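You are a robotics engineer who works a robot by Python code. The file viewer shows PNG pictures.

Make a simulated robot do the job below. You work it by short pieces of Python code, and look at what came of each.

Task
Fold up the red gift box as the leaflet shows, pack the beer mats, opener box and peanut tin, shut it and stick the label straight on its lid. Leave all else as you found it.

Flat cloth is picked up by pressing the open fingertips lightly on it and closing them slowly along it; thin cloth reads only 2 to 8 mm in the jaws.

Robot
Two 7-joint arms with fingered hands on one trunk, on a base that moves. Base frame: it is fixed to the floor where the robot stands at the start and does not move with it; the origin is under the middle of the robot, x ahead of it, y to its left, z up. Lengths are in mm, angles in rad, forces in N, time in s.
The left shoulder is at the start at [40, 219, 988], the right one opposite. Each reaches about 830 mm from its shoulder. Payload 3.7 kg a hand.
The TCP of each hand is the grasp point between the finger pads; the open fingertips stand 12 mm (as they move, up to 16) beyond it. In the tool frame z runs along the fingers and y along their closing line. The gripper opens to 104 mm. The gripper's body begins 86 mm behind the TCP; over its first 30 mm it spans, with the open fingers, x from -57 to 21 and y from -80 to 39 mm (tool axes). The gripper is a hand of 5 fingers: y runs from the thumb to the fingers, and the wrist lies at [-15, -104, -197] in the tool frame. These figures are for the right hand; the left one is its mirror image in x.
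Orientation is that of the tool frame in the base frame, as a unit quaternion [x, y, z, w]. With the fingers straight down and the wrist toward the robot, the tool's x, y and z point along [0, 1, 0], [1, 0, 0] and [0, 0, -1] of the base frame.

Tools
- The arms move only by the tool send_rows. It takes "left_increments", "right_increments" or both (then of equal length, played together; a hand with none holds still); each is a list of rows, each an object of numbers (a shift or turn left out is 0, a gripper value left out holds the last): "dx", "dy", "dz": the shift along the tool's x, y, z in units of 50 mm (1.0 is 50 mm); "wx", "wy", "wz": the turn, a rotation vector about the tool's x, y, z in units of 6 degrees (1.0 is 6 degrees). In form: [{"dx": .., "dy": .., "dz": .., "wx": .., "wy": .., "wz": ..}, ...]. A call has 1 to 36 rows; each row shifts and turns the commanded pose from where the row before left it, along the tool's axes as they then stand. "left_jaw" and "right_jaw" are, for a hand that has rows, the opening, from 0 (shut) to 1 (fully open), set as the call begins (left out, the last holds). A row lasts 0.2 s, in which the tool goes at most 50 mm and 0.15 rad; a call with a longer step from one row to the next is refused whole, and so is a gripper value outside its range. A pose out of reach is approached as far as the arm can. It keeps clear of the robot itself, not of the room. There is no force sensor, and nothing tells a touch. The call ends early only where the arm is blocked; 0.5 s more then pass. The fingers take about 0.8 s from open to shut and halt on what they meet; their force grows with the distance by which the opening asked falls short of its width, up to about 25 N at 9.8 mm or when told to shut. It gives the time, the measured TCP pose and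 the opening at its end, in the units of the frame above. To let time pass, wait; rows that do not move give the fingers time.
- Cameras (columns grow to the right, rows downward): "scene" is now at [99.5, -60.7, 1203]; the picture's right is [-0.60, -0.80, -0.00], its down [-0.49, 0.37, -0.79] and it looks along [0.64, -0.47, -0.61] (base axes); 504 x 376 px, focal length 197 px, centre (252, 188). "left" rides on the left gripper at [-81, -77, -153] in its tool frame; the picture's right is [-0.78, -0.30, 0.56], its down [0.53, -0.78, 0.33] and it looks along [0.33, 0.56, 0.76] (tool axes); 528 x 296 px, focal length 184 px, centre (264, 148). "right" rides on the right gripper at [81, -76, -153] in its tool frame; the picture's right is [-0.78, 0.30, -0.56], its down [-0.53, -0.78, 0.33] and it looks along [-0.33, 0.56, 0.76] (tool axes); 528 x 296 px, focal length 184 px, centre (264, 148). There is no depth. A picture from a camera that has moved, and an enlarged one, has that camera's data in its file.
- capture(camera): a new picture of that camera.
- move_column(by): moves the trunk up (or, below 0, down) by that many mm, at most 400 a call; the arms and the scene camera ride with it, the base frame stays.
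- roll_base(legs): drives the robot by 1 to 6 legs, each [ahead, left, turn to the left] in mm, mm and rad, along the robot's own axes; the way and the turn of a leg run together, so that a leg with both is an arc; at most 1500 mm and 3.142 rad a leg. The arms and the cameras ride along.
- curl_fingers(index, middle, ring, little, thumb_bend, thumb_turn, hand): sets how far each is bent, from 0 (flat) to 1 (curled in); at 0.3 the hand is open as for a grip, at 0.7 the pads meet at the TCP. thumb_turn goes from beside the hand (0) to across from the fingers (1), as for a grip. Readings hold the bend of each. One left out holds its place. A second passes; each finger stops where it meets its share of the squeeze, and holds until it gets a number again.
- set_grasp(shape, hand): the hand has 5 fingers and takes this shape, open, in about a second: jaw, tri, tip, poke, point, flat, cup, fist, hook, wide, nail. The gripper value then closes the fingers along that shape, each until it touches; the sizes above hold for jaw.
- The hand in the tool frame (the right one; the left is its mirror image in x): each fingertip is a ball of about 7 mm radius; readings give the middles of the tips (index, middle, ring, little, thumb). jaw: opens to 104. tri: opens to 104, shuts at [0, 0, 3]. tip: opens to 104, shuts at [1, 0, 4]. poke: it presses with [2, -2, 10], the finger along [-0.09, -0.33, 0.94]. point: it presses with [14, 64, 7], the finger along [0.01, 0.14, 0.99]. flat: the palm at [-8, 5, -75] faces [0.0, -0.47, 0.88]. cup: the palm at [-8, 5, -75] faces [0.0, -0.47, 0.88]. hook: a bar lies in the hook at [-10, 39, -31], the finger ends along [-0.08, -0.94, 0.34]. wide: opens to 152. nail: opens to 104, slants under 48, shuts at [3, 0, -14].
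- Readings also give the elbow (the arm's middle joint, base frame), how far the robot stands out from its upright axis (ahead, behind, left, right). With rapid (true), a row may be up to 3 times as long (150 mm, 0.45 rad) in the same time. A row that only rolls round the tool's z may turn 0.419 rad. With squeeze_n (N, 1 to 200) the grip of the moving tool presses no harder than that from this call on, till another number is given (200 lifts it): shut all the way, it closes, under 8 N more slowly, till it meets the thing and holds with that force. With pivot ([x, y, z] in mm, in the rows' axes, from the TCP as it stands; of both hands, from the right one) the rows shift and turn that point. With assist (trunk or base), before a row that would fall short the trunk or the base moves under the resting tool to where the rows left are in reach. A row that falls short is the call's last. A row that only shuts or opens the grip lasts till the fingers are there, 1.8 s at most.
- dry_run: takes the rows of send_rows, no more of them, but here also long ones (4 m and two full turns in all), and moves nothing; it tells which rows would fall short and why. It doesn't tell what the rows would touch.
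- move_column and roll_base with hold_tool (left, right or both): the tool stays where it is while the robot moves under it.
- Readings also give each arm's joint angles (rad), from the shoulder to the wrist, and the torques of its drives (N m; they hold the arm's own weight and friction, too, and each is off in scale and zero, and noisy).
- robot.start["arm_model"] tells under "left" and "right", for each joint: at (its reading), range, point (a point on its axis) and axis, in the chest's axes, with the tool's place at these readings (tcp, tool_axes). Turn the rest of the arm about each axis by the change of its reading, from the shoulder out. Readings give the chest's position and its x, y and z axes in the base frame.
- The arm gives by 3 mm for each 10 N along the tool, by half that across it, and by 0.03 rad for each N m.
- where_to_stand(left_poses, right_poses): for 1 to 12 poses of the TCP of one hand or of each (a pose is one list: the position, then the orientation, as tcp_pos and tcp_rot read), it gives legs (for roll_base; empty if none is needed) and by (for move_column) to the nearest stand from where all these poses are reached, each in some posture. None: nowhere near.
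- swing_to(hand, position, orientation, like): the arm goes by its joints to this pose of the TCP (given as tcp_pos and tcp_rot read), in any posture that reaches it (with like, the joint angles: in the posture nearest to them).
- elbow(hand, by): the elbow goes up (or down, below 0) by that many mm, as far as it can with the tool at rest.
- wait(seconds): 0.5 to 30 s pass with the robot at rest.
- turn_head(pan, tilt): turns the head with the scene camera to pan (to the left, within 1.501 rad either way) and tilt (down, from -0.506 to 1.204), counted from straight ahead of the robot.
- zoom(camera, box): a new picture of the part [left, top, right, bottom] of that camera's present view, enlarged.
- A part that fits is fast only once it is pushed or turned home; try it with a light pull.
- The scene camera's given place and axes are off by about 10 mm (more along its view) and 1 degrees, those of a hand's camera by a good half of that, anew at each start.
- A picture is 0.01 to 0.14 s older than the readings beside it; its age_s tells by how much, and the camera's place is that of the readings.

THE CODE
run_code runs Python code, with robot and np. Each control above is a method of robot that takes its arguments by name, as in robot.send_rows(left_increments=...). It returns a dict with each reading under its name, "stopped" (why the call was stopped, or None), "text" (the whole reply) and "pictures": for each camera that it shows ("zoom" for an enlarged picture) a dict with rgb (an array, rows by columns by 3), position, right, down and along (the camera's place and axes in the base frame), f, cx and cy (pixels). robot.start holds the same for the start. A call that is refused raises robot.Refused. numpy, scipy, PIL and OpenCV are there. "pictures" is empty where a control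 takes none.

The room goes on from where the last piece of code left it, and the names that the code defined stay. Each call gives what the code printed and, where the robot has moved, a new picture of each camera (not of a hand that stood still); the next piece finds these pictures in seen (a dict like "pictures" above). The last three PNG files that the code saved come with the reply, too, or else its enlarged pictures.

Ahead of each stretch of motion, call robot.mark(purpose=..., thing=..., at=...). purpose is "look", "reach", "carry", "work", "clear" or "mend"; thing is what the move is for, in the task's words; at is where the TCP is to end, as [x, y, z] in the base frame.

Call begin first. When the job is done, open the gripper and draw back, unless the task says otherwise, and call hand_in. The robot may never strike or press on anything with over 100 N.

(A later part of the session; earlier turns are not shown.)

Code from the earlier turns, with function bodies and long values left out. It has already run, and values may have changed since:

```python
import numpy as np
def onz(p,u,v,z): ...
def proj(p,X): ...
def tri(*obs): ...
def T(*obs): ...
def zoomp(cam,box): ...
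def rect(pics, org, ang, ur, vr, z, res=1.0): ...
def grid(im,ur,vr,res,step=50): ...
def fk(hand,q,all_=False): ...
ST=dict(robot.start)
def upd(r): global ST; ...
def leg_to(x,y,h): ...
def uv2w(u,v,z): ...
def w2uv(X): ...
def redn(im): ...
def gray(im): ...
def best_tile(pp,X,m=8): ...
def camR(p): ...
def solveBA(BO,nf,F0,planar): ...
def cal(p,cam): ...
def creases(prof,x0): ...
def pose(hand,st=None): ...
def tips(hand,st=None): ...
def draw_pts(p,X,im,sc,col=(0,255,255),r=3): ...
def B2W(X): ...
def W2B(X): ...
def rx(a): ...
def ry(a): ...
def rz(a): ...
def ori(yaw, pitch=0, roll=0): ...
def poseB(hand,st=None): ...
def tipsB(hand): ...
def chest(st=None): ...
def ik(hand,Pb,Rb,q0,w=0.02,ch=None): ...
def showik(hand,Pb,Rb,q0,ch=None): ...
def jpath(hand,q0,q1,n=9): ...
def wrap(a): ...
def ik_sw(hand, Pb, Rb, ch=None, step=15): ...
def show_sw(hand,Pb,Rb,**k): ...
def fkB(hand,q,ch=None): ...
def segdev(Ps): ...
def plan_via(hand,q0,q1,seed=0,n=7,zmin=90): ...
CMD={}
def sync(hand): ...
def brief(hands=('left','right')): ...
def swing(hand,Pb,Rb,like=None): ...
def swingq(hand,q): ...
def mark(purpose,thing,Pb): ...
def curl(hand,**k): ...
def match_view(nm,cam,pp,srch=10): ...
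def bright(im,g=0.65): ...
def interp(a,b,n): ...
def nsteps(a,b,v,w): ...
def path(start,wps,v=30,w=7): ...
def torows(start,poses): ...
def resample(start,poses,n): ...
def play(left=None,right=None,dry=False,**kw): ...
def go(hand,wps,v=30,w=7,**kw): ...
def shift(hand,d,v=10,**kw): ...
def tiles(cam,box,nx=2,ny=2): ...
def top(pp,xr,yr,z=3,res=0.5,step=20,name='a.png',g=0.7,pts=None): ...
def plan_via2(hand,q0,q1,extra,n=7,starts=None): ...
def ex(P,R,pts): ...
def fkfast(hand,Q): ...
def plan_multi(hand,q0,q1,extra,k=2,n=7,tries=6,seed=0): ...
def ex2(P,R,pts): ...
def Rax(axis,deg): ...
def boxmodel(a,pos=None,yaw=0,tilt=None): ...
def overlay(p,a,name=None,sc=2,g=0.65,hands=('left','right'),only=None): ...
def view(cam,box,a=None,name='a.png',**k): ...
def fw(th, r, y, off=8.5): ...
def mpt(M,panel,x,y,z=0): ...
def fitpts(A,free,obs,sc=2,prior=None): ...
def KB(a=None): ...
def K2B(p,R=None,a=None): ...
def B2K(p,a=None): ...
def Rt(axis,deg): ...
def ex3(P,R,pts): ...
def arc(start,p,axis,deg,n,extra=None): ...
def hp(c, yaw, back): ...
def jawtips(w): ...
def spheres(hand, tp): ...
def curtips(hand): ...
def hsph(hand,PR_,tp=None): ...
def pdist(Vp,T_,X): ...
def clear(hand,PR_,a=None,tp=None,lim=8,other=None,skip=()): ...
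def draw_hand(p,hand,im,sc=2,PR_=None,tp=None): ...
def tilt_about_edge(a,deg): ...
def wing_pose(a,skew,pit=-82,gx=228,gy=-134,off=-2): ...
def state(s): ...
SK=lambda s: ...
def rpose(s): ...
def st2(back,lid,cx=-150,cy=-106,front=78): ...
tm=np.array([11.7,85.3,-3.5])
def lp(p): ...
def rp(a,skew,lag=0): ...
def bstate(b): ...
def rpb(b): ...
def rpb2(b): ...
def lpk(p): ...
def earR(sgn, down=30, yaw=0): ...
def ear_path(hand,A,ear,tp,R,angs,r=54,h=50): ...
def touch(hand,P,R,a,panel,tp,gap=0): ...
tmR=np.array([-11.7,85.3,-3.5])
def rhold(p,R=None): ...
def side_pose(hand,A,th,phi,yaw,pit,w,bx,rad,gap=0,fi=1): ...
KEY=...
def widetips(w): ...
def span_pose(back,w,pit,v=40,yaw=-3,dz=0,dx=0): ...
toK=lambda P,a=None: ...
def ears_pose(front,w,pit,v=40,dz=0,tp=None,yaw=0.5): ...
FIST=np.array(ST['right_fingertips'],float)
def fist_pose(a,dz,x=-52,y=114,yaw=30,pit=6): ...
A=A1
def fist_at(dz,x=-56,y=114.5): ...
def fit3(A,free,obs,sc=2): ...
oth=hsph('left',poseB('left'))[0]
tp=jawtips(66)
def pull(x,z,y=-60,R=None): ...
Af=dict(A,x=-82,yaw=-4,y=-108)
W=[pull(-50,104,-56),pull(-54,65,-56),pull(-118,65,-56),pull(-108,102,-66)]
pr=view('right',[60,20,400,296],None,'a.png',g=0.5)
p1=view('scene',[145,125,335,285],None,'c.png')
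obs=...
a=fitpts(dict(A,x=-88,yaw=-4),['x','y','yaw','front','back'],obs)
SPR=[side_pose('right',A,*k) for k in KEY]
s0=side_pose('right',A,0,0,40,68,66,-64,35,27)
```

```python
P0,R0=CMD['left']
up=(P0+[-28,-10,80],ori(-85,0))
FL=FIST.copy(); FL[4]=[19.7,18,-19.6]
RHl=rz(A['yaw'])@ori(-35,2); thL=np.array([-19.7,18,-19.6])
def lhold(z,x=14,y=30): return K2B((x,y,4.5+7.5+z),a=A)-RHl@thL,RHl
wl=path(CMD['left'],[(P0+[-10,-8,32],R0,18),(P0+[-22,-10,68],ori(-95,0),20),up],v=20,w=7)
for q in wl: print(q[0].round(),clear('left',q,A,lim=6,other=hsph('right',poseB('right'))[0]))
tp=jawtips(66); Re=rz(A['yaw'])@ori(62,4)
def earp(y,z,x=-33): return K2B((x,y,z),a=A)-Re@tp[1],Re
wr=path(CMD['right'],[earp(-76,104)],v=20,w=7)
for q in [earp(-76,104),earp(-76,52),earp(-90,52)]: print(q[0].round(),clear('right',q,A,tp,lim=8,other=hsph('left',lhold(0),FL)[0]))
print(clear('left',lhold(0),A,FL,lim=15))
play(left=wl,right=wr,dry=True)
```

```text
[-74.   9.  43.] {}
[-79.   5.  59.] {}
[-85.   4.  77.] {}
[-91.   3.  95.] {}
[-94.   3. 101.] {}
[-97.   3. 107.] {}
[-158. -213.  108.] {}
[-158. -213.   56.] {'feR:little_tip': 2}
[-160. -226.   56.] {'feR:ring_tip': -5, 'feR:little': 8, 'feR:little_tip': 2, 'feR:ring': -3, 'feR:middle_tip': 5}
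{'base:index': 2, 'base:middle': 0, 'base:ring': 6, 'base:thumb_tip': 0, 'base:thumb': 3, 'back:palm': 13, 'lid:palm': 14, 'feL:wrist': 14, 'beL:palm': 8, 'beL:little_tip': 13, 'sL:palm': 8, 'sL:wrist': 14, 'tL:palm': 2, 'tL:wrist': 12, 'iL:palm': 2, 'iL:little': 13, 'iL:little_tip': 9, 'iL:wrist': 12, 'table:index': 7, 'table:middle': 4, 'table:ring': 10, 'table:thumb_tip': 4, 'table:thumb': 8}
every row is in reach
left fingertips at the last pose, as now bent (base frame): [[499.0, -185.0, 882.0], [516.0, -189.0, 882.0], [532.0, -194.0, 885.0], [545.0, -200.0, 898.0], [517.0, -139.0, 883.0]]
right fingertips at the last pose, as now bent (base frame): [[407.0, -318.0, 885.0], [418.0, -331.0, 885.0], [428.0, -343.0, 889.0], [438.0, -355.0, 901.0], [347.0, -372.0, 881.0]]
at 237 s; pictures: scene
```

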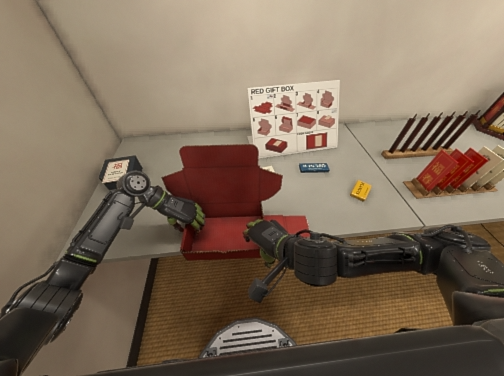

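```python
RHl=rz(A['yaw'])@ori(-18,-4)
def lhold(z,x=16,y=6): return K2B((x,y,4.5+7.5+z),a=A)-RHl@thL,RHl
print(clear('left',lhold(-6),A,FL,lim=15))
for s in SPR[6:]: print(clear('right',s[:2],None,s[3],other=hsph('left',lhold(0),FL)[0]),end=' ')
print(clear('right',earp(-72,52),A,tp,lim=8,other=hsph('left',lhold(0),FL)[0]))
play(left=path(up,[lhold(100),lhold(-14)],v=45),dry=True) if False else None
wr=path(CMD['right'],[earp(-72,104)],v=20,w=7)
mark('clear','left side wall of the gift box',up[0])
r=play(left=wl,right=wr)
r=upd(robot.set_grasp(shape='fist',hand='left'))
brief()
w2=path(CMD['left'],[lhold(96),lhold(4,),lhold(-14)],v=30,w=8)
for q in w2: print(q[0].round(),clear('left',q,A,FL,lim=8,other=hsph('right',poseB('right'))[0]))
play(left=w2,dry=True)
```

```text
{'base:index': -3, 'base:middle': -5, 'base:little': 12, 'base:ring': 1, 'base:thumb_tip': -6, 'base:thumb': -2, 'table:index': 1, 'table:middle': -1, 'table:ring': 5, 'table:thumb_tip': -2, 'table:thumb': 3}
{} {} {} {} {} {} {} {} {} {} {'feR:little_tip': 5, 'OTHER:palm': 28}
left tcp [-95.9   3.5 106.7] dev [0.8 1.  0.1] 0.3deg elbow [-321.6  239.9  184.2] w 0.0 bend [0.99, 0.96, 0.96, 0.96, 0.87, 0.63]
   q [0.5, 0.58, -0.4, 1.88, 1.29, -1.61, -0.77] tq [9.71, 4.45, 4.52, 4.67, 0.35, 0.61, 0.22]
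   tips [[-102.4, 9.0, 162.1], [-86.6, 12.6, 159.7], [-71.9, 17.0, 164.3], [-60.5, 17.8, 167.1], [-116.2, -18.3, 125.5]]
right tcp [-159.4 -208.8  107.7] dev [-1.2 -0.2 -0.3] 0.3deg elbow [-289.1 -598.8  298.7] w 66.0 bend [0.45, 0.45, 0.45, 0.44, 0.44, 0.99]
   q [1.02, 0.89, -1.41, 2.3, 0.84, -0.93, 0.46] tq [9.31, 2.46, 5.4, 2.66, -0.2, 0.67, 0.01]
   tips [[-143.6, -171.3, 106.5], [-128.7, -181.6, 106.7], [-116.1, -189.4, 111.4], [-101.5, -196.6, 122.1], [-181.1, -243.2, 101.6]]
[-95.  -8. 105.] {}
[-93. -18. 102.] {}
[-91. -29. 100.] {}
[-90. -39.  98.] {}
[-88. -50.  96.] {}
[-86. -60.  94.] {}
[-84. -70.  92.] {}
[-83. -81.  90.] {}
[-83. -81.  67.] {}
[-83. -81.  44.] {'OTHER:cam': 28}
[-83. -81.  21.] {'OTHER:cam': 22}
[-83. -81.  -2.] {'base:index': 7, 'base:middle': 5, 'base:thumb_tip': 4, 'OTHER:cam': 21}
[-83. -81. -20.] {'base:index': -10, 'base:middle': -8, 'base:little': 4, 'base:ring': -7, 'base:thumb_tip': -4, 'base:thumb': -9, 'table:index': -7, 'table:middle': -9, 'table:ring': -3, 'table:thumb_tip': -10, 'table:thumb': -5, 'OTHER:cam': 19}
every row is in reach
left fingertips at the last pose, as now bent (base frame): [[491.0, -250.0, 816.0], [499.0, -236.0, 812.0], [508.0, -223.0, 817.0], [516.0, -215.0, 821.0], [498.0, -277.0, 777.0]]
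at 240 s; pictures: scene, right, left
```

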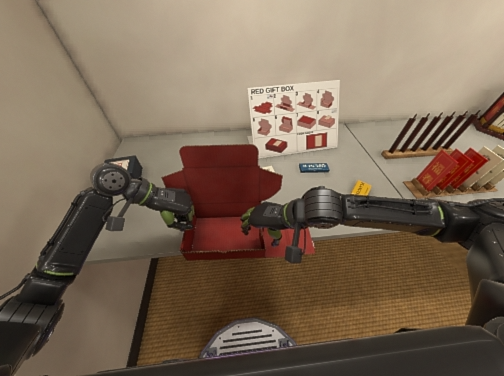

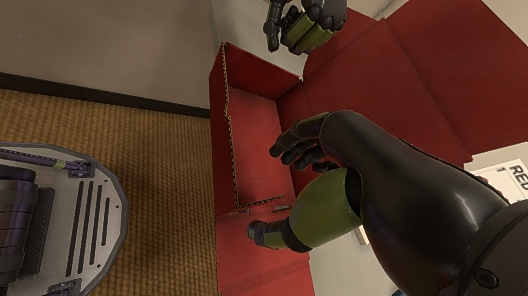

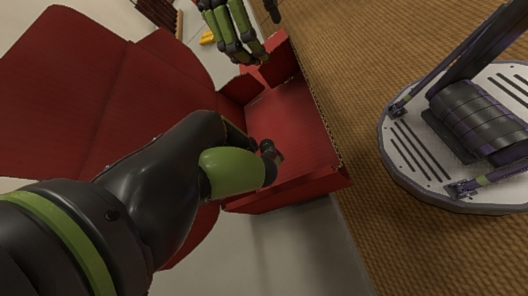

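```python
pr2=view('right',[205,35,315,125],None,'a.png',g=0.45)
p2=view('scene',[178,215,218,265],None,'b.png',g=0.45)
pr=view('right',[200,150,330,260],A,'c.png',g=0.5)
```

```text
at 240 s; pictures: a.png, b.png, c.png
```

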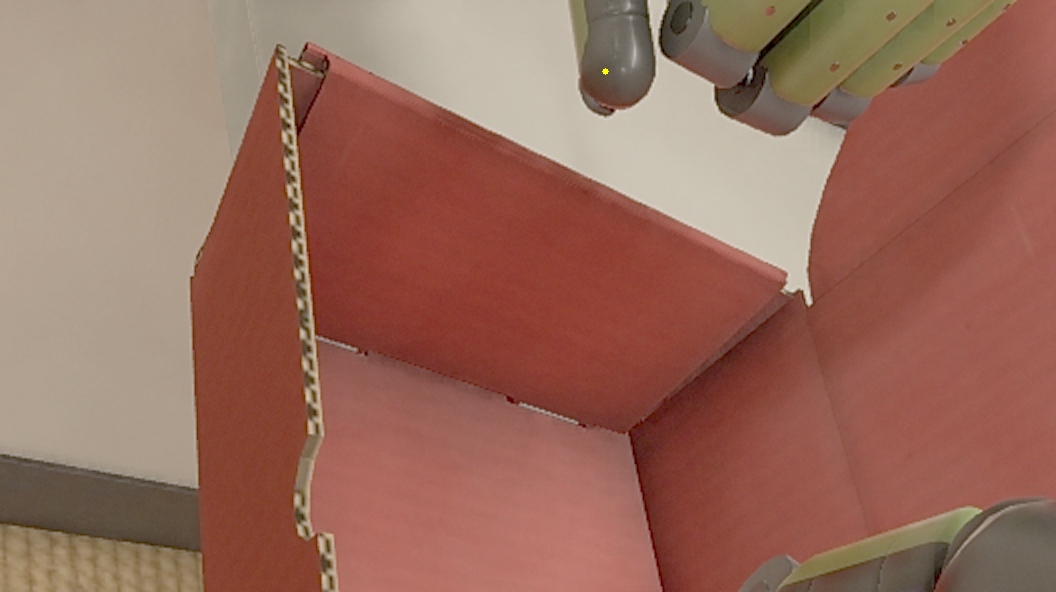

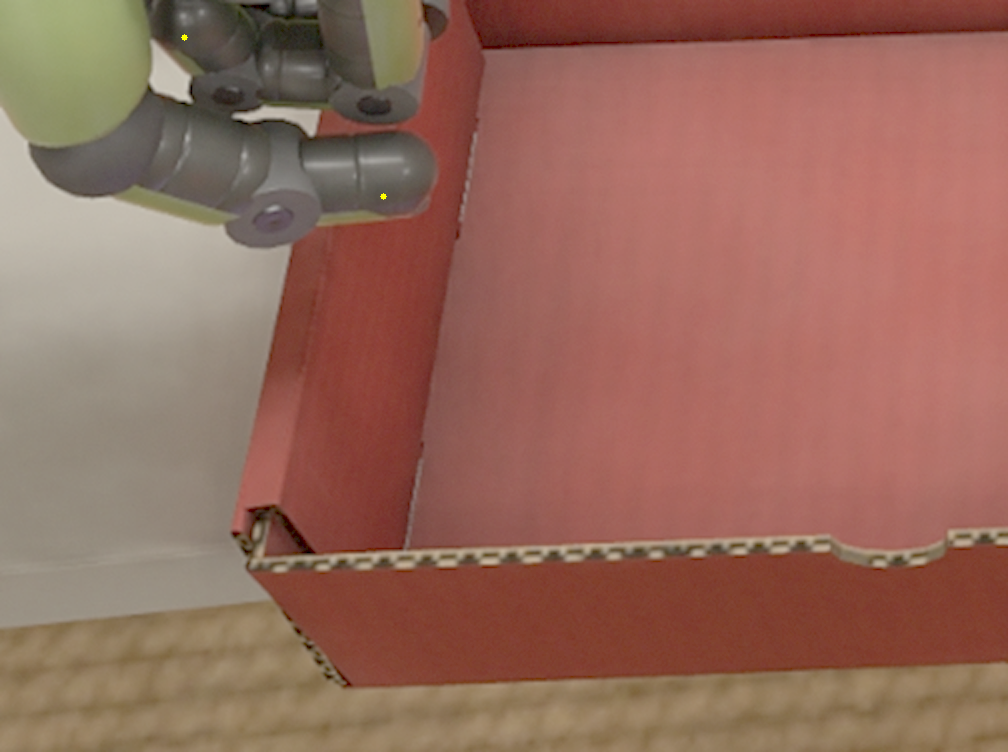

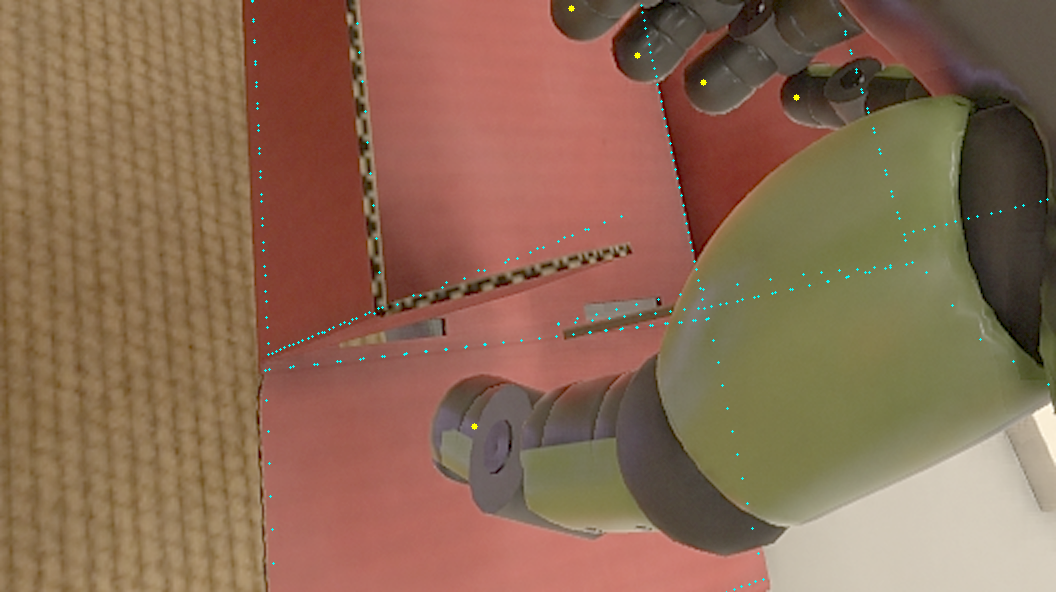

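```python
pr3=view('right',[250,88,280,106],None,'a.png',g=0.45)
pr4=view('right',[215,36,245,56],None,'b.png',g=0.45)
print(toK(W2B(pr3['position'])), pr3['f'])
```

```text
[-175.2 -136.5  248.5] 2935.8
at 240 s; pictures: a.png, b.png
```

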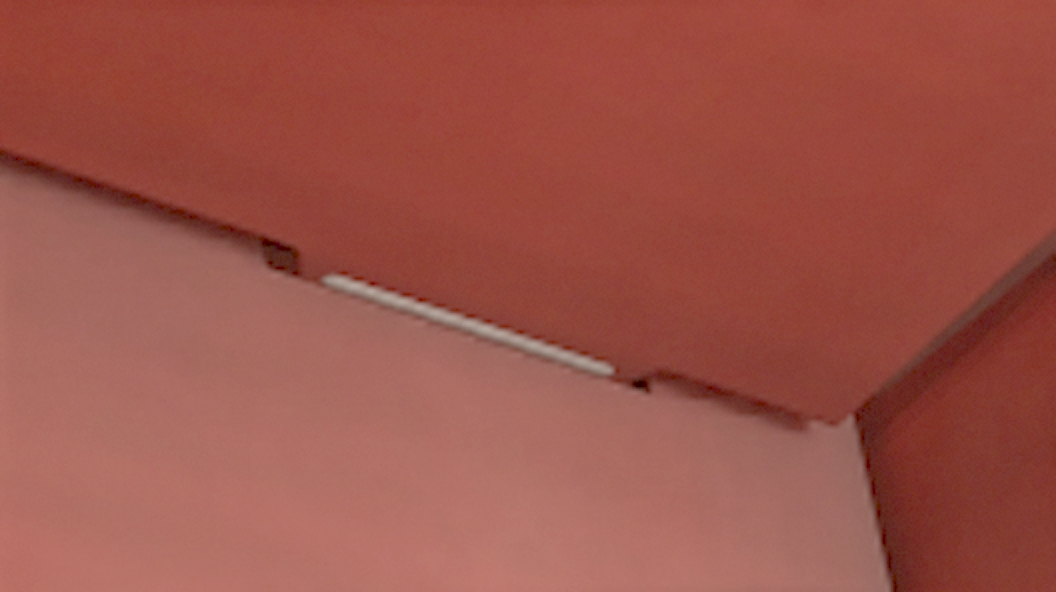

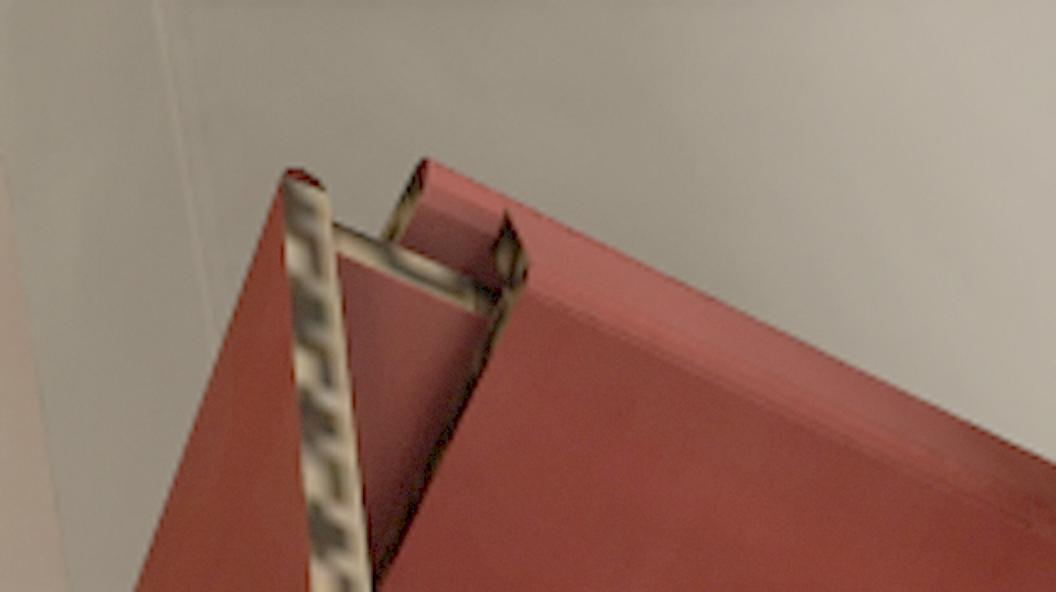

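```python
r=upd(robot.wait(seconds=0.5)) if False else None
Rq=CMD['left'][1]
def lpress(dz,x=-22,y=115): return K2B((x,y,81.5+7.5+dz),a=A)-Rq@thL,Rq
print(clear('left',lpress(0),A,FL,lim=12))
mark('work','top of the left side wall of the gift box',lpress(-20)[0])
r=go('left',[(*lpress(14),18),(*lpress(0),8),(*lpress(-20),7)])
brief(('left',)); print(ST['left_fingertips'],toK(tipsB('left')[4]))
pr3=view('right',[250,88,280,106],None,'a.png',g=0.45)
pr2=view('right',[205,15,315,125],None,'b.png',g=0.45)
```

```text
{'feL:thumb_tip': 6, 'feL:thumb': 11, 'sL:index': 4, 'sL:middle': 2, 'sL:ring': 11, 'sL:thumb_tip': 2, 'sL:thumb': 5, 'tL:index': 4, 'tL:middle': 2, 'tL:ring': 11, 'tL:thumb_tip': 1, 'tL:thumb': 5, 'iL:index': 7, 'iL:middle': 6, 'iL:thumb_tip': 1, 'iL:thumb': 9}
left tcp [-81.9  25.6  61.3] dev [ 1.9  0.7 11.9] 1.5deg elbow [-335.9  245.2  178. ] w 96.0 bend [1.0, 1.0, 1.0, 1.0, 0.92, 0.84]
   q [0.44, 0.6, -0.39, 1.73, 1.3, -1.52, -0.96] tq [1.51, 1.97, -0.72, 0.76, -1.74, 0.03, -0.16]
   tips [[-88.5, 31.3, 118.6], [-72.3, 35.0, 118.4], [-58.8, 39.3, 123.1], [-46.4, 40.9, 127.1], [-100.1, 3.7, 88.7]]
[[-6.1, -4.8, -57.4], [10.4, -7.0, -57.3], [24.2, -9.9, -62.1], [36.7, -10.3, -66.1], [-20.1, 20.9, -26.8]] [-20.1 113.6  88.7]
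at 242 s; pictures: scene, left, a.png, b.png
```

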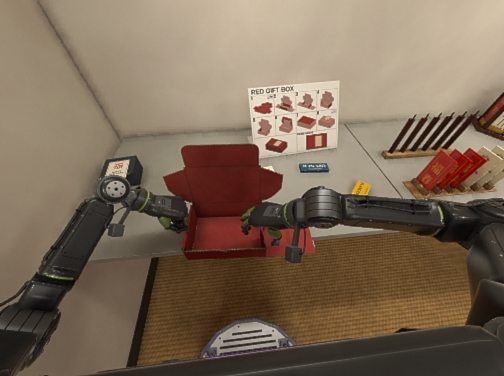

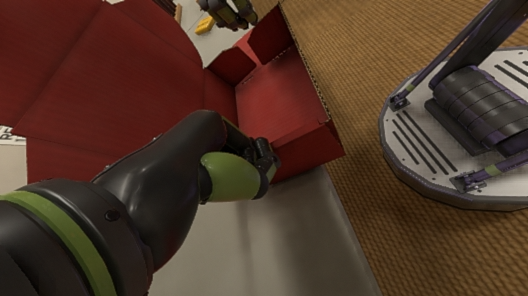

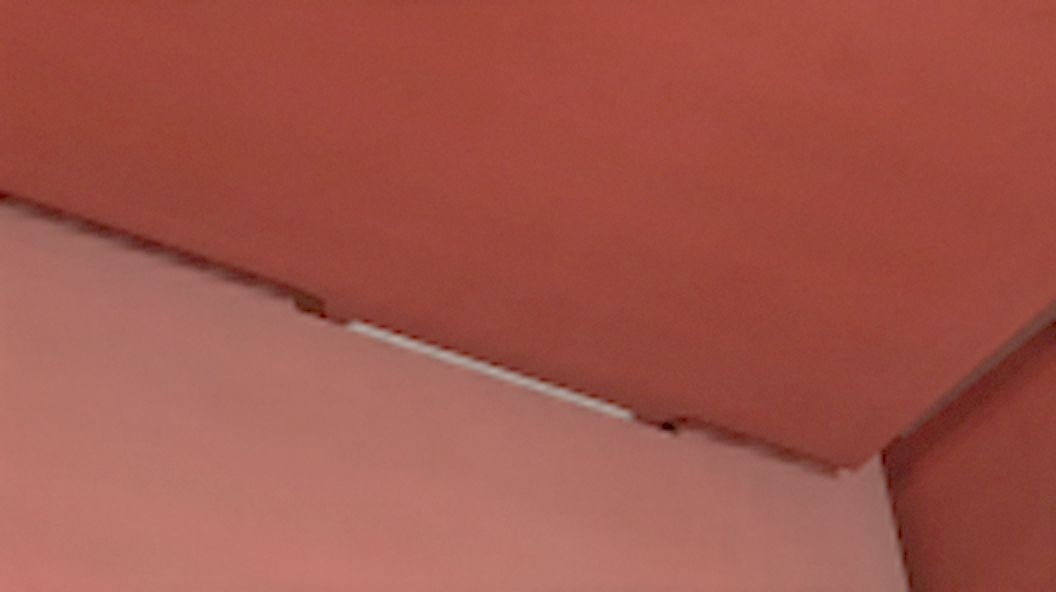

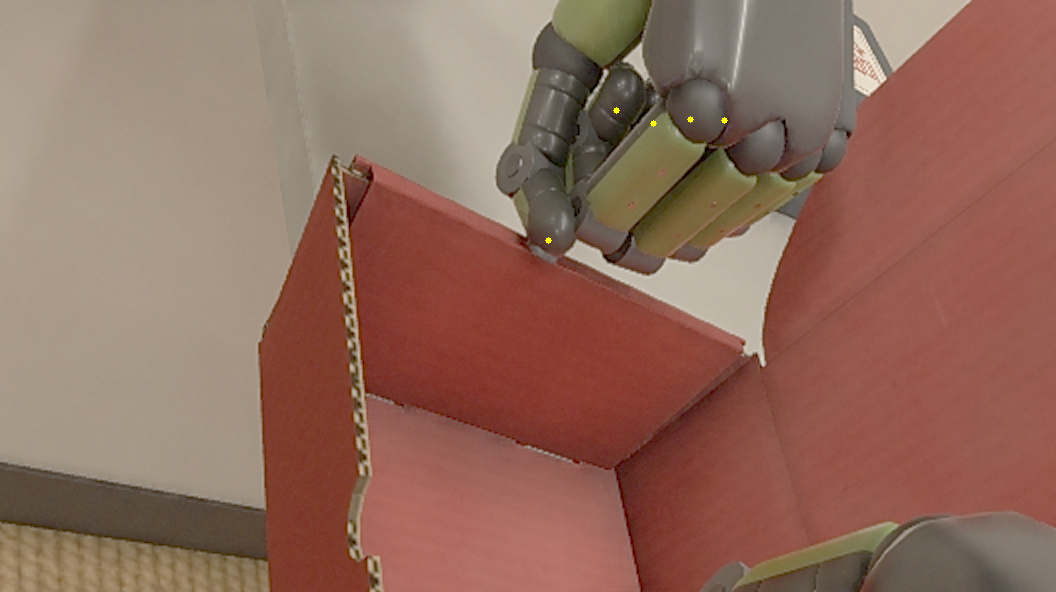

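```python
r=go('left',[(*lpress(-33),6)])
brief(('left',)); print(ST['left_fingertips'],toK(tipsB('left')[4]))
pr3=view('right',[250,88,280,106],None,'a.png',g=0.45)
pr2=view('right',[205,15,315,125],None,'b.png',g=0.45)
```

```text
left tcp [-82.7  27.4  61.3] dev [ 1.2  2.6 24.9] 2.9deg elbow [-338.7  243.8  176.8] w 96.0 bend [1.0, 1.0, 1.0, 1.0, 0.9, 0.84]
   q [0.44, 0.6, -0.38, 1.71, 1.32, -1.52, -0.98] tq [-3.87, 1.29, -4.21, -2.74, -4.6, -0.21, -0.38]
   tips [[-89.1, 33.7, 118.9], [-73.0, 38.2, 118.2], [-59.5, 42.4, 122.8], [-47.1, 44.1, 126.7], [-101.4, 5.3, 88.5]]
[[-6.0, -3.8, -57.9], [10.4, -7.0, -57.3], [24.2, -9.9, -62.1], [36.7, -10.3, -66.1], [-20.5, 21.9, -26.1]] [-21.5 115.1  88.5]
at 243 s; pictures: scene, a.png, b.png
```

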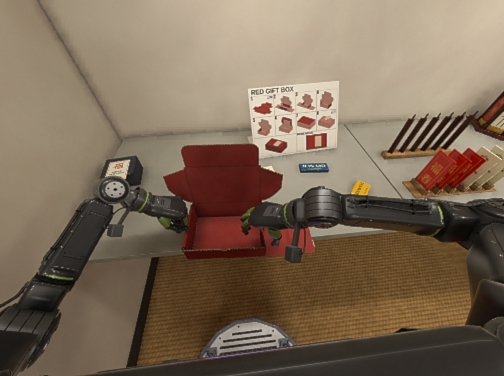

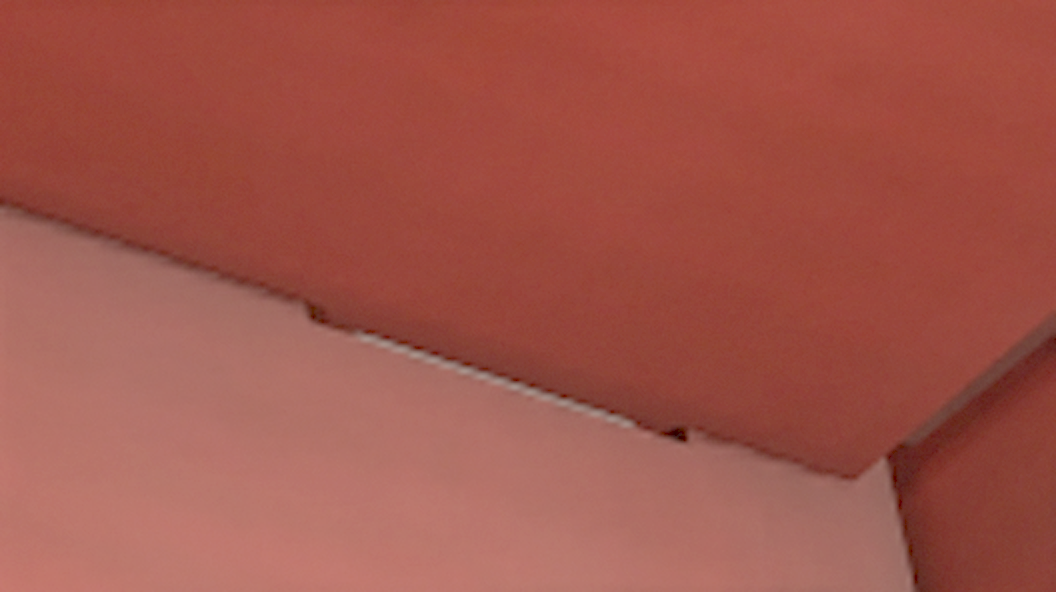

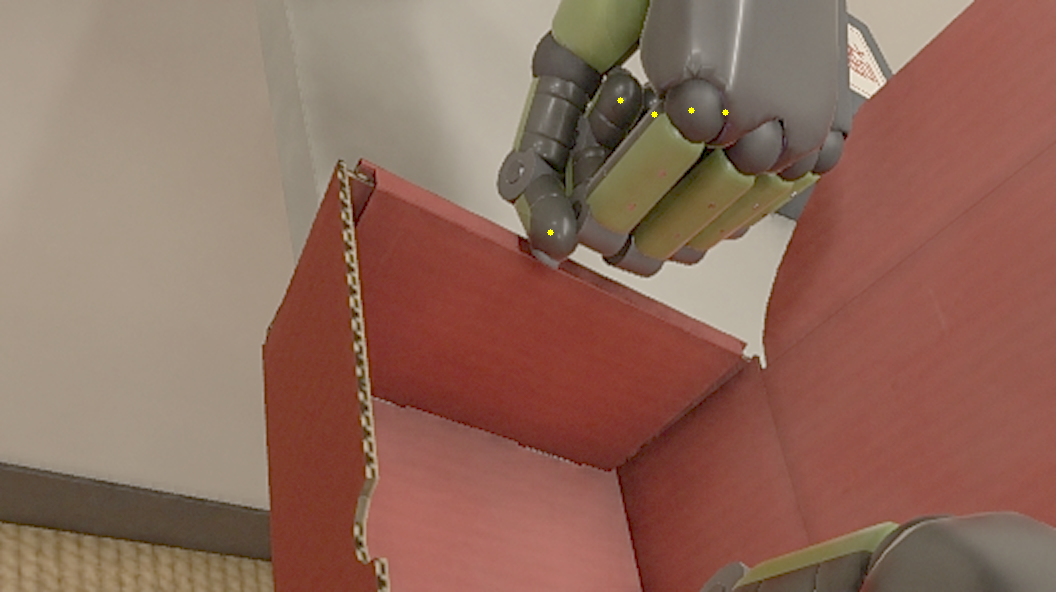

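```python
mark('reach','base of the gift box',lhold(-16)[0])
r=go('left',[(*lpress(0),12),(*lpress(16,y=112),16),(*lhold(96),30)],w=8)
brief(('left',))
pr3=view('right',[250,88,280,106],None,'a.png',g=0.45)
p1=view('scene',[145,125,335,285],A,'c.png')
pl=view('left',[150,20,450,280],A,'b.png',g=0.5)
```

```text
left tcp [-82.6 -81.   90. ] dev [ 0.2 -0.3  0.3] 0.3deg elbow [-331.3  145.9  131.9] w 0.0 bend [1.0, 1.0, 1.0, 1.0, 0.86, 0.85]
   q [0.4, 0.26, -0.58, 2.08, 0.3, -1.69, 0.36] tq [9.6, -0.7, 3.47, 5.46, -0.39, 0.74, 0.19]
   tips [[-85.5, -85.9, 147.5], [-81.5, -70.4, 147.7], [-78.7, -56.7, 152.7], [-74.1, -45.0, 156.7], [-72.4, -105.3, 107.2]]
at 246 s; pictures: scene, left, a.png, c.png, b.png
```

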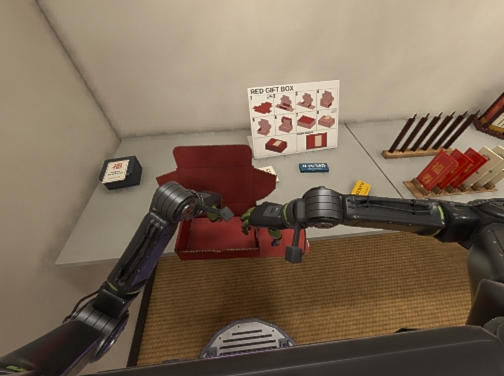

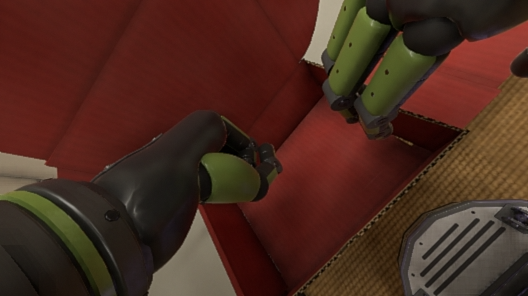

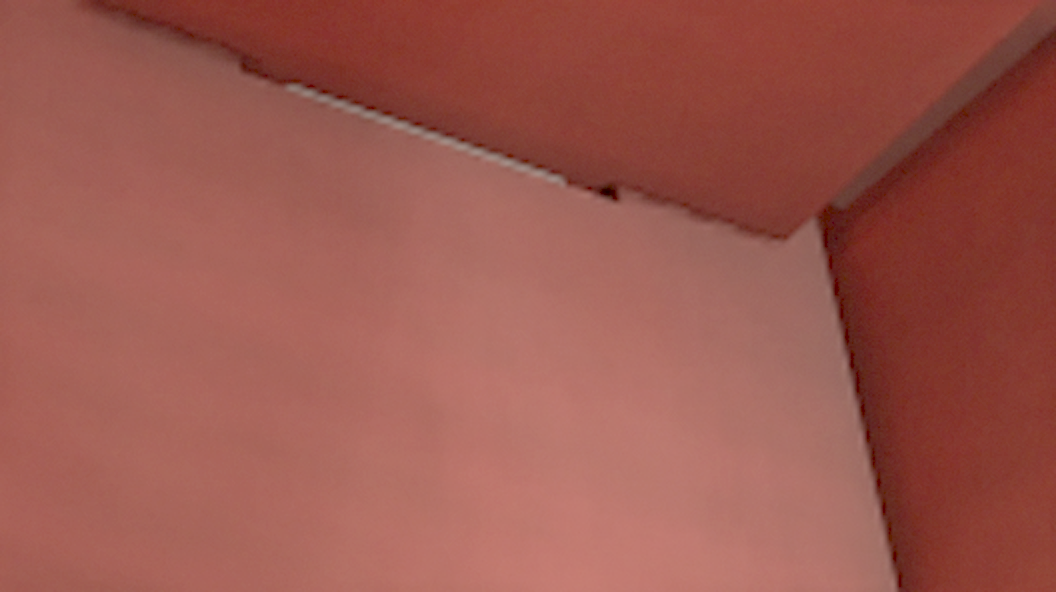

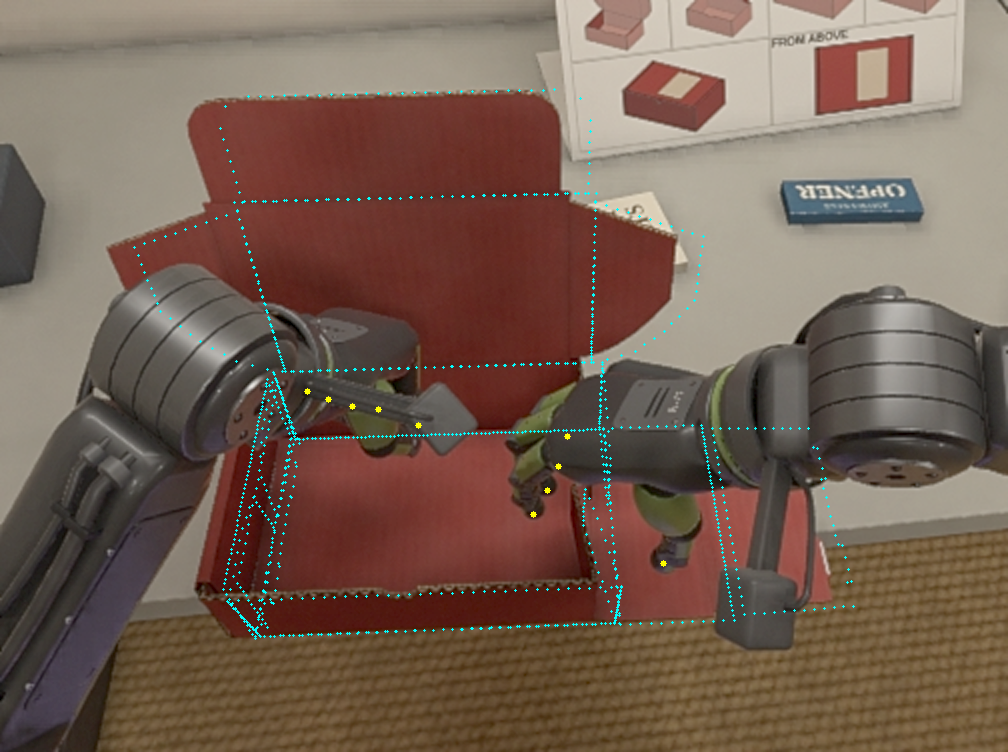

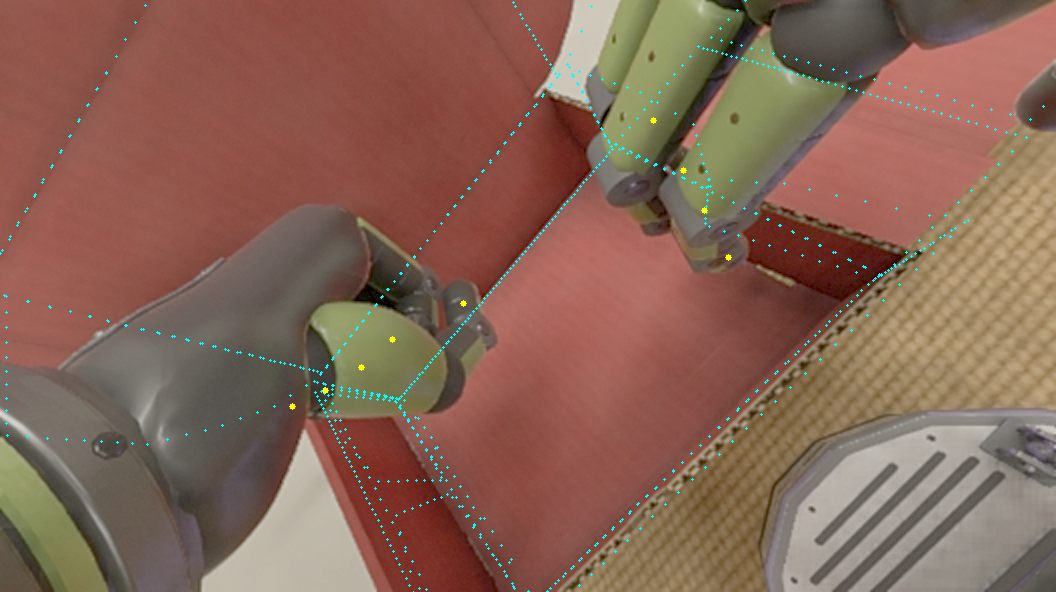

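```python
obs=[(p1,'wR',272,-176,676,238),(p1,'wR',218,-176,670,300),(p1,'wL',272,176,107,249),(p1,'iR',-70.5,-278,832,601),(p1,'back',153,-116.5,580,357),(p1,'front',-152,116.5,200,595),(p1,'front',-76,116.5,230,637),(p1,'front',-152,-116.5,593,580),
(pl,'front',-152,-116.5,922,252),(pl,'back',153,-116.5,542,92),(pl,'base',-76,-116.5,843,300),(pl,'sR',-77,-196,990,157)]
a=fitpts(dict(A,y=-94),['x','y','yaw','front','back'],obs)
A.update({k:a[k] for k in ('x','y','yaw','front','back')}); A.update(feR=99,tL=90,iL=90)
overlay(pl,A,'b.png'); overlay(p1,A,'c.png')
RHl=rz(A['yaw'])@ori(-18,-4); Re=rz(A['yaw'])@ori(62,4)
w2=path(CMD['left'],[lhold(70),lhold(4,),lhold(-20)],v=26,w=8)
for q in w2: print(q[0].round(),clear('left',q,A,FL,lim=8,other=hsph('right',poseB('right'))[0],skip=('base',)))
for q in [earp(-78,104),earp(-78,52),earp(-130,52)]: print(q[0].round(),clear('right',q,A,tp,lim=8,other=hsph('left',lhold(-6),FL)[0]))
```

```text
{'x': -86.2, 'y': -95.5, 'yaw': -4.0, 'front': 85.1, 'back': 85.4} res [1.4, 0.5, 0.3, 1.4, 2.9, 2.4, 5.0, 1.9, 3.4, 2.0, 1.4, 3.2]
[-82. -73.  77.] {}
[-80. -65.  64.] {}
[-80. -65.  42.] {}
[-80. -65.  20.] {}
[-80. -65.  -2.] {}
[-80. -65. -26.] {'table:index': -13, 'table:middle': -15, 'table:little': 2, 'table:ring': -9, 'table:thumb_tip': -16, 'table:thumb': -11, 'OTHER:cam': 27}
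[-155. -199.  108.] {'OTHER:index': 25}
[-155. -199.   56.] {'feR:little_tip': 4}
[-159. -251.   56.] {'feR:index': -6, 'feR:middle': 3, 'feR:index_tip': 2}
at 246 s; pictures: b.png, c.png
```

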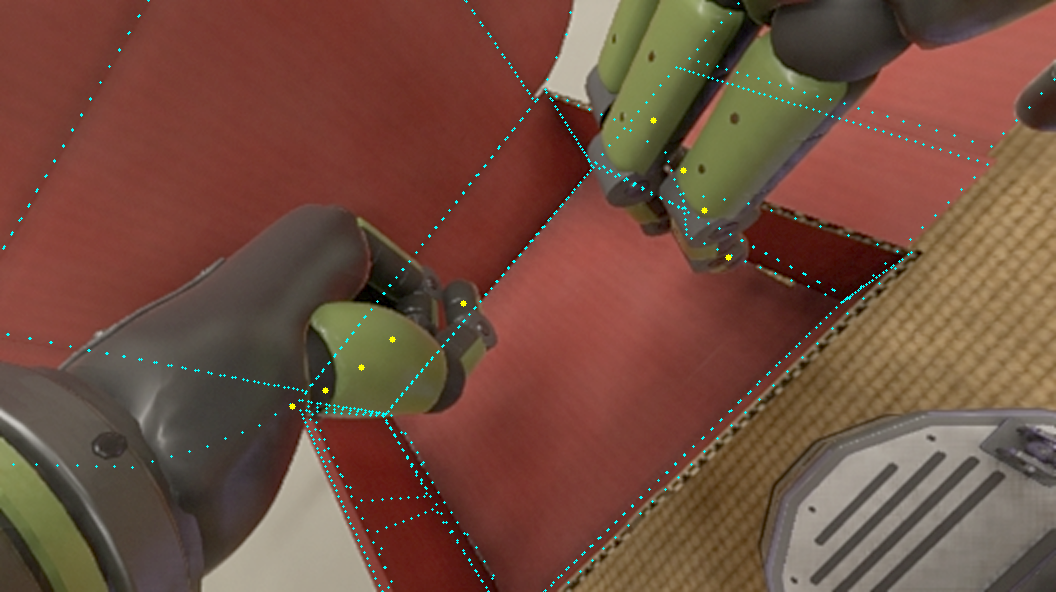

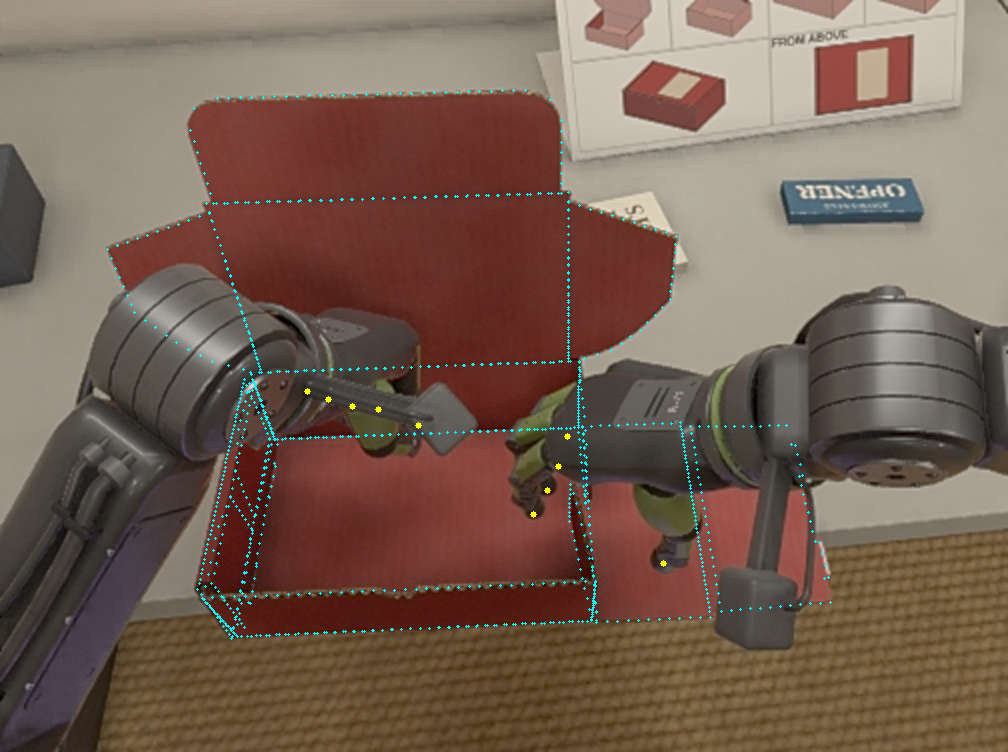

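```python
mark('work','base of the gift box',lhold(-22)[0])
w2=path(CMD['left'],[(*lhold(70),26),(*lhold(4),26),(*lhold(-22),10)],w=8)
wr=path(CMD['right'],[(*earp(-78,104),12),(*earp(-78,52),14)],w=7)
r=play(left=w2,right=wr)
brief(('left',))
mark('work','front right ear of the gift box',earp(-126,52)[0])
r=go('right',[(*earp(-126,52),14),(*earp(-126,52),14),(*earp(-104,56),14),(*earp(-108,104),25)])
brief()
pr=view('right',[150,100,400,296],A,'a.png',g=0.5)
pl=view('left',[150,20,450,280],A,'b.png',g=0.5)
p1=view('scene',[145,125,335,285],A,'c.png')
```

```text
left tcp [-79.2 -66.  -12. ] dev [ 1.2 -0.8 16.3] 2.4deg elbow [-383.7  162.7  113.3] w 96.0 bend [1.0, 1.0, 1.0, 1.0, 0.87, 0.85]
   q [0.22, 0.32, -0.59, 1.9, 0.24, -1.29, 0.31] tq [0.18, 3.04, 0.42, -2.66, -0.54, -1.0, 0.02]
   tips [[-83.7, -69.0, 45.5], [-79.7, -53.5, 45.3], [-77.1, -39.6, 50.0], [-72.6, -27.8, 53.8], [-67.1, -91.4, 11.7]]
left tcp [-77.7 -67.3 -11. ] dev [ 2.6 -2.1 17.3] 2.6deg elbow [-382.1  161.   115.2] w 0.1 bend [1.0, 1.0, 1.0, 1.0, 0.86, 0.85]
   q [0.22, 0.32, -0.59, 1.9, 0.24, -1.3, 0.31] tq [-1.17, 3.24, -0.76, -3.47, -0.11, -2.25, -0.1]
   tips [[-82.5, -70.2, 46.5], [-78.5, -54.6, 46.3], [-76.0, -40.7, 50.9], [-71.6, -28.9, 54.7], [-67.8, -91.7, 10.1]]
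right tcp [-158.1 -230.2  106.5] dev [-0.8 -0.8 -1.5] 0.2deg elbow [-304.3 -616.7  310.7] w 66.0 bend [0.45, 0.45, 0.44, 0.44, 0.44, 0.99]
   q [1.03, 0.96, -1.42, 2.29, 0.91, -0.87, 0.38] tq [8.77, 2.21, 5.42, 2.31, -0.23, 0.64, 0.03]
   tips [[-142.7, -192.5, 105.4], [-127.7, -202.6, 105.7], [-112.6, -209.9, 107.8], [-100.5, -217.3, 121.2], [-179.4, -264.8, 100.3]]
at 252 s; pictures: scene, right, left, a.png, b.png, c.png
```

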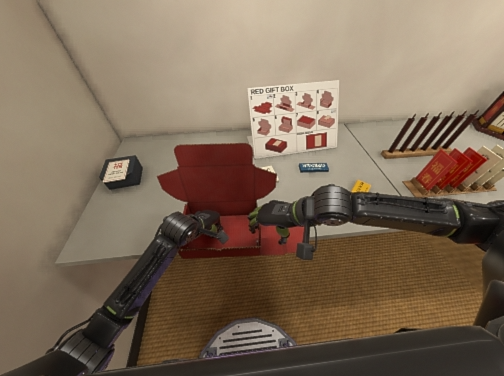

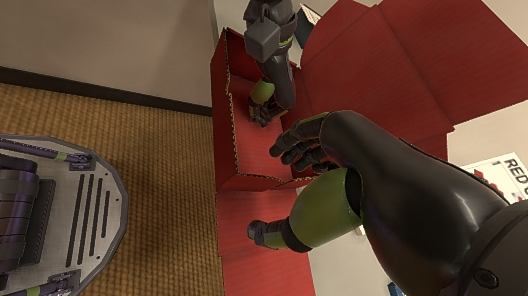

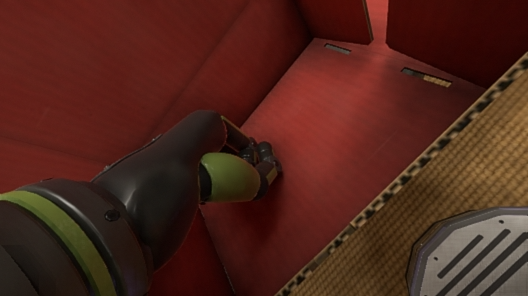

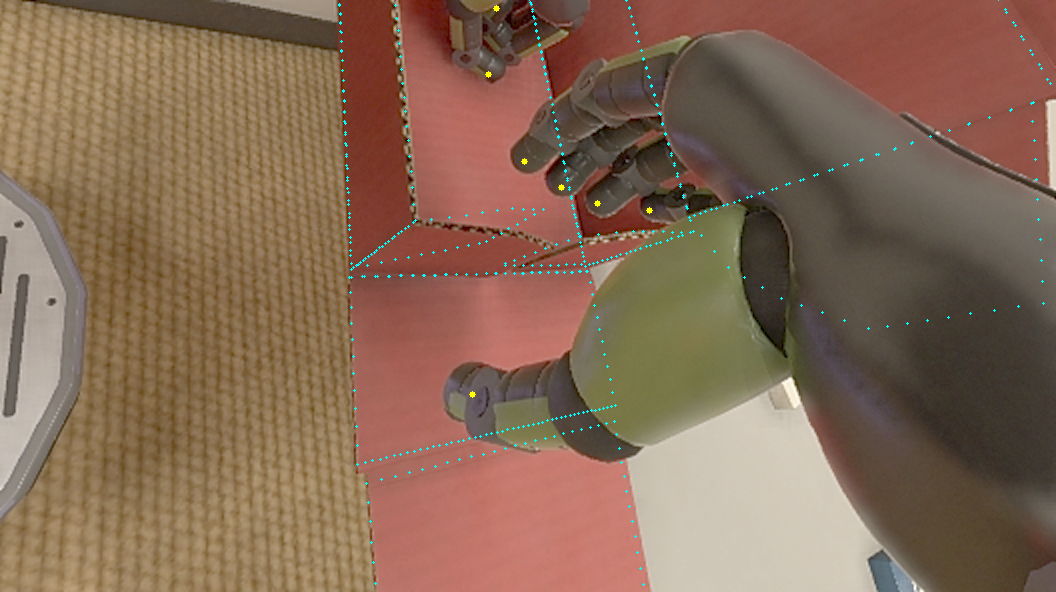

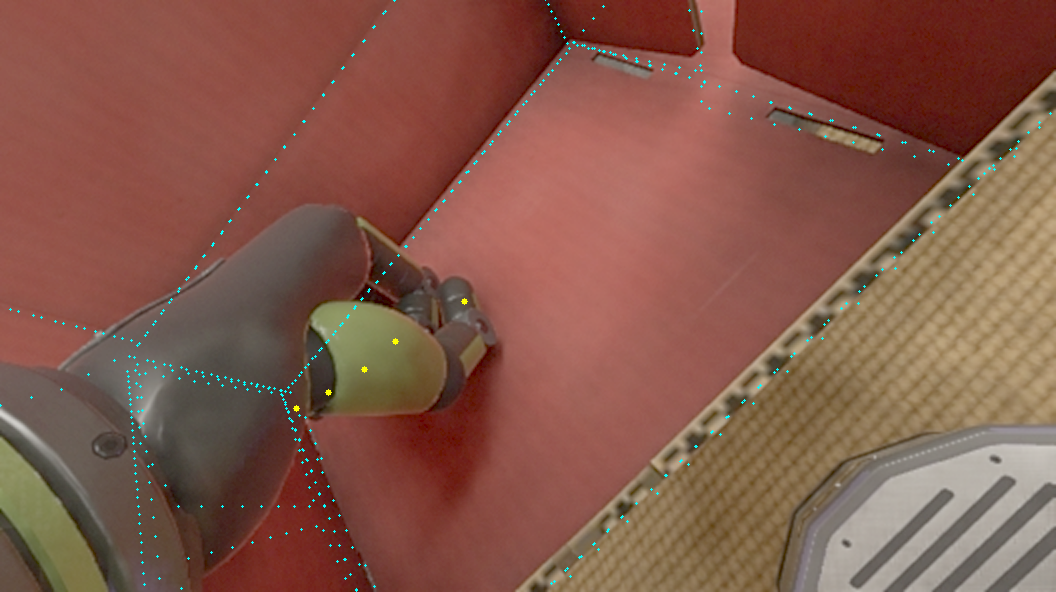

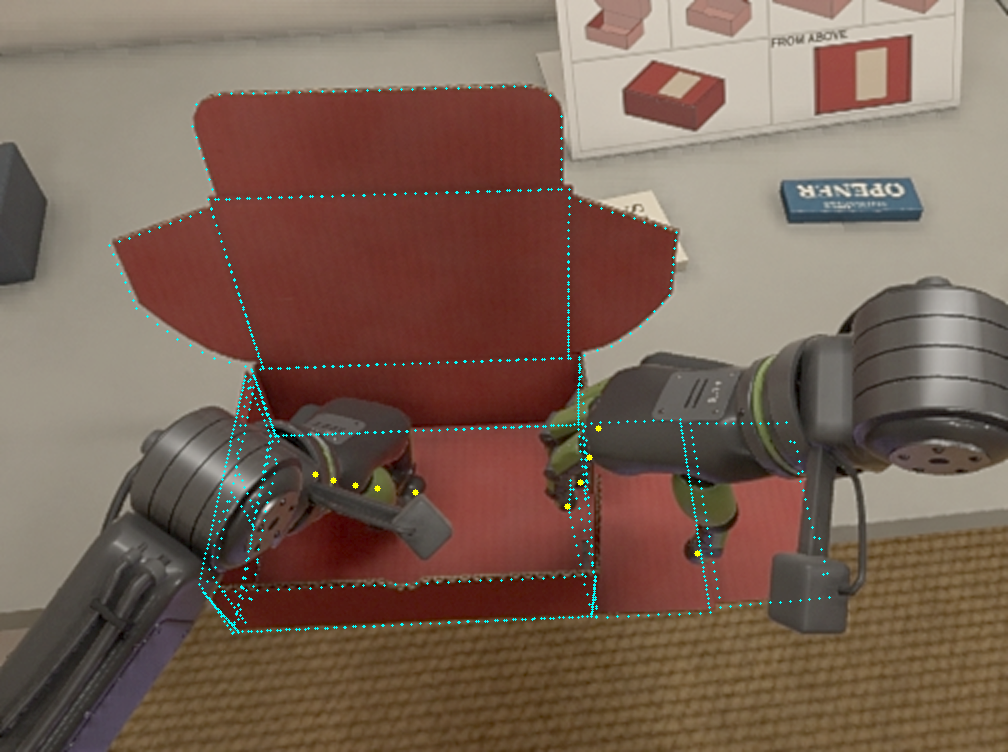

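```python
A.update(feR=83)
SPR=[side_pose('right',A,*k) for k in KEY]
s0=side_pose('right',A,0,0,40,68,66,-64,35,27); S0=(s0[0]+[0,0,-5],s0[1])
Rk=KB(A)[0]
pre=(S0[0]+Rk@[-48,-28,0],S0[1])
WA=[(np.array([-190.,-320,98]),ori(42,30)),(pre[0]+[-12,-4,95],ori(36,58)),pre,S0]
mark('reach','right side wall of the gift box',S0[0])
r=upd(robot.elbow(hand='right',by=-200)); print(r['text'][:200]); brief(('right',))
wa=path(CMD['right'],[(*WA[0],40),(*WA[1],40),(*WA[2],35),(*WA[3],18)],w=8)
for q in wa: print(q[0].round(),clear('right',q,A,tp,lim=10))
full=wa+[s[:2] for s in SPR]
print(len(full)); 
rows=torows(CMD['right'],wa[1::2]+[wa[-1]]+[s[:2] for s in SPR])
print(robot.dry_run(right_increments=rows)['text'])
```

```text
time: 254.3
left_tcp_pos: [505.0, -236.0, 769.0]
left_tcp_rot: [0.911, 0.413, -0.014, -0.008]
left_width: 0.1
left_shape: fist
left_bend: [1.0, 1.0, 1.0, 1.0, 0.86, 0.85]
left_fingertips: [[-5.5, -4.9
right tcp [-158.2 -230.1  106.3] dev [-0.8 -0.7 -1.7] 0.3deg elbow [-404.5 -460.7  111.7] w 66.0 bend [0.45, 0.45, 0.44, 0.44, 0.44, 0.99]
   q [0.17, 0.32, -0.3, 2.28, 0.75, -1.62, -0.31] tq [7.27, 1.58, 1.92, 4.57, 0.25, 0.67, 0.06]
   tips [[-142.6, -192.5, 105.2], [-127.6, -202.7, 105.4], [-112.5, -210.0, 107.6], [-100.5, -217.5, 120.9], [-179.6, -264.6, 100.2]]
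[-166. -252.  105.] {}
[-174. -275.  103.] {}
[-182. -297.  100.] {}
[-190. -320.   98.] {}
[-206. -330.   79.] {}
[-221. -341.   60.] {}
[-237. -351.   42.] {}
[-252. -361.   23.] {}
[-248. -360.   -9.] {}
[-244. -358.  -40.] {}
[-240. -357.  -72.] {}
[-228. -351.  -72.] {}
[-215. -345.  -72.] {}
[-203. -339.  -72.] {}
[-190. -333.  -72.] {'iR:middle': 8, 'iR:ring': 4}
31
every row is in reach
right fingertips at the last pose, as now bent (base frame): [[440.0, -324.0, 804.0], [456.0, -331.0, 804.0], [472.0, -337.0, 806.0], [485.0, -342.0, 819.0], [413.0, -401.0, 805.0]]
at 254 s; pictures: scene
```

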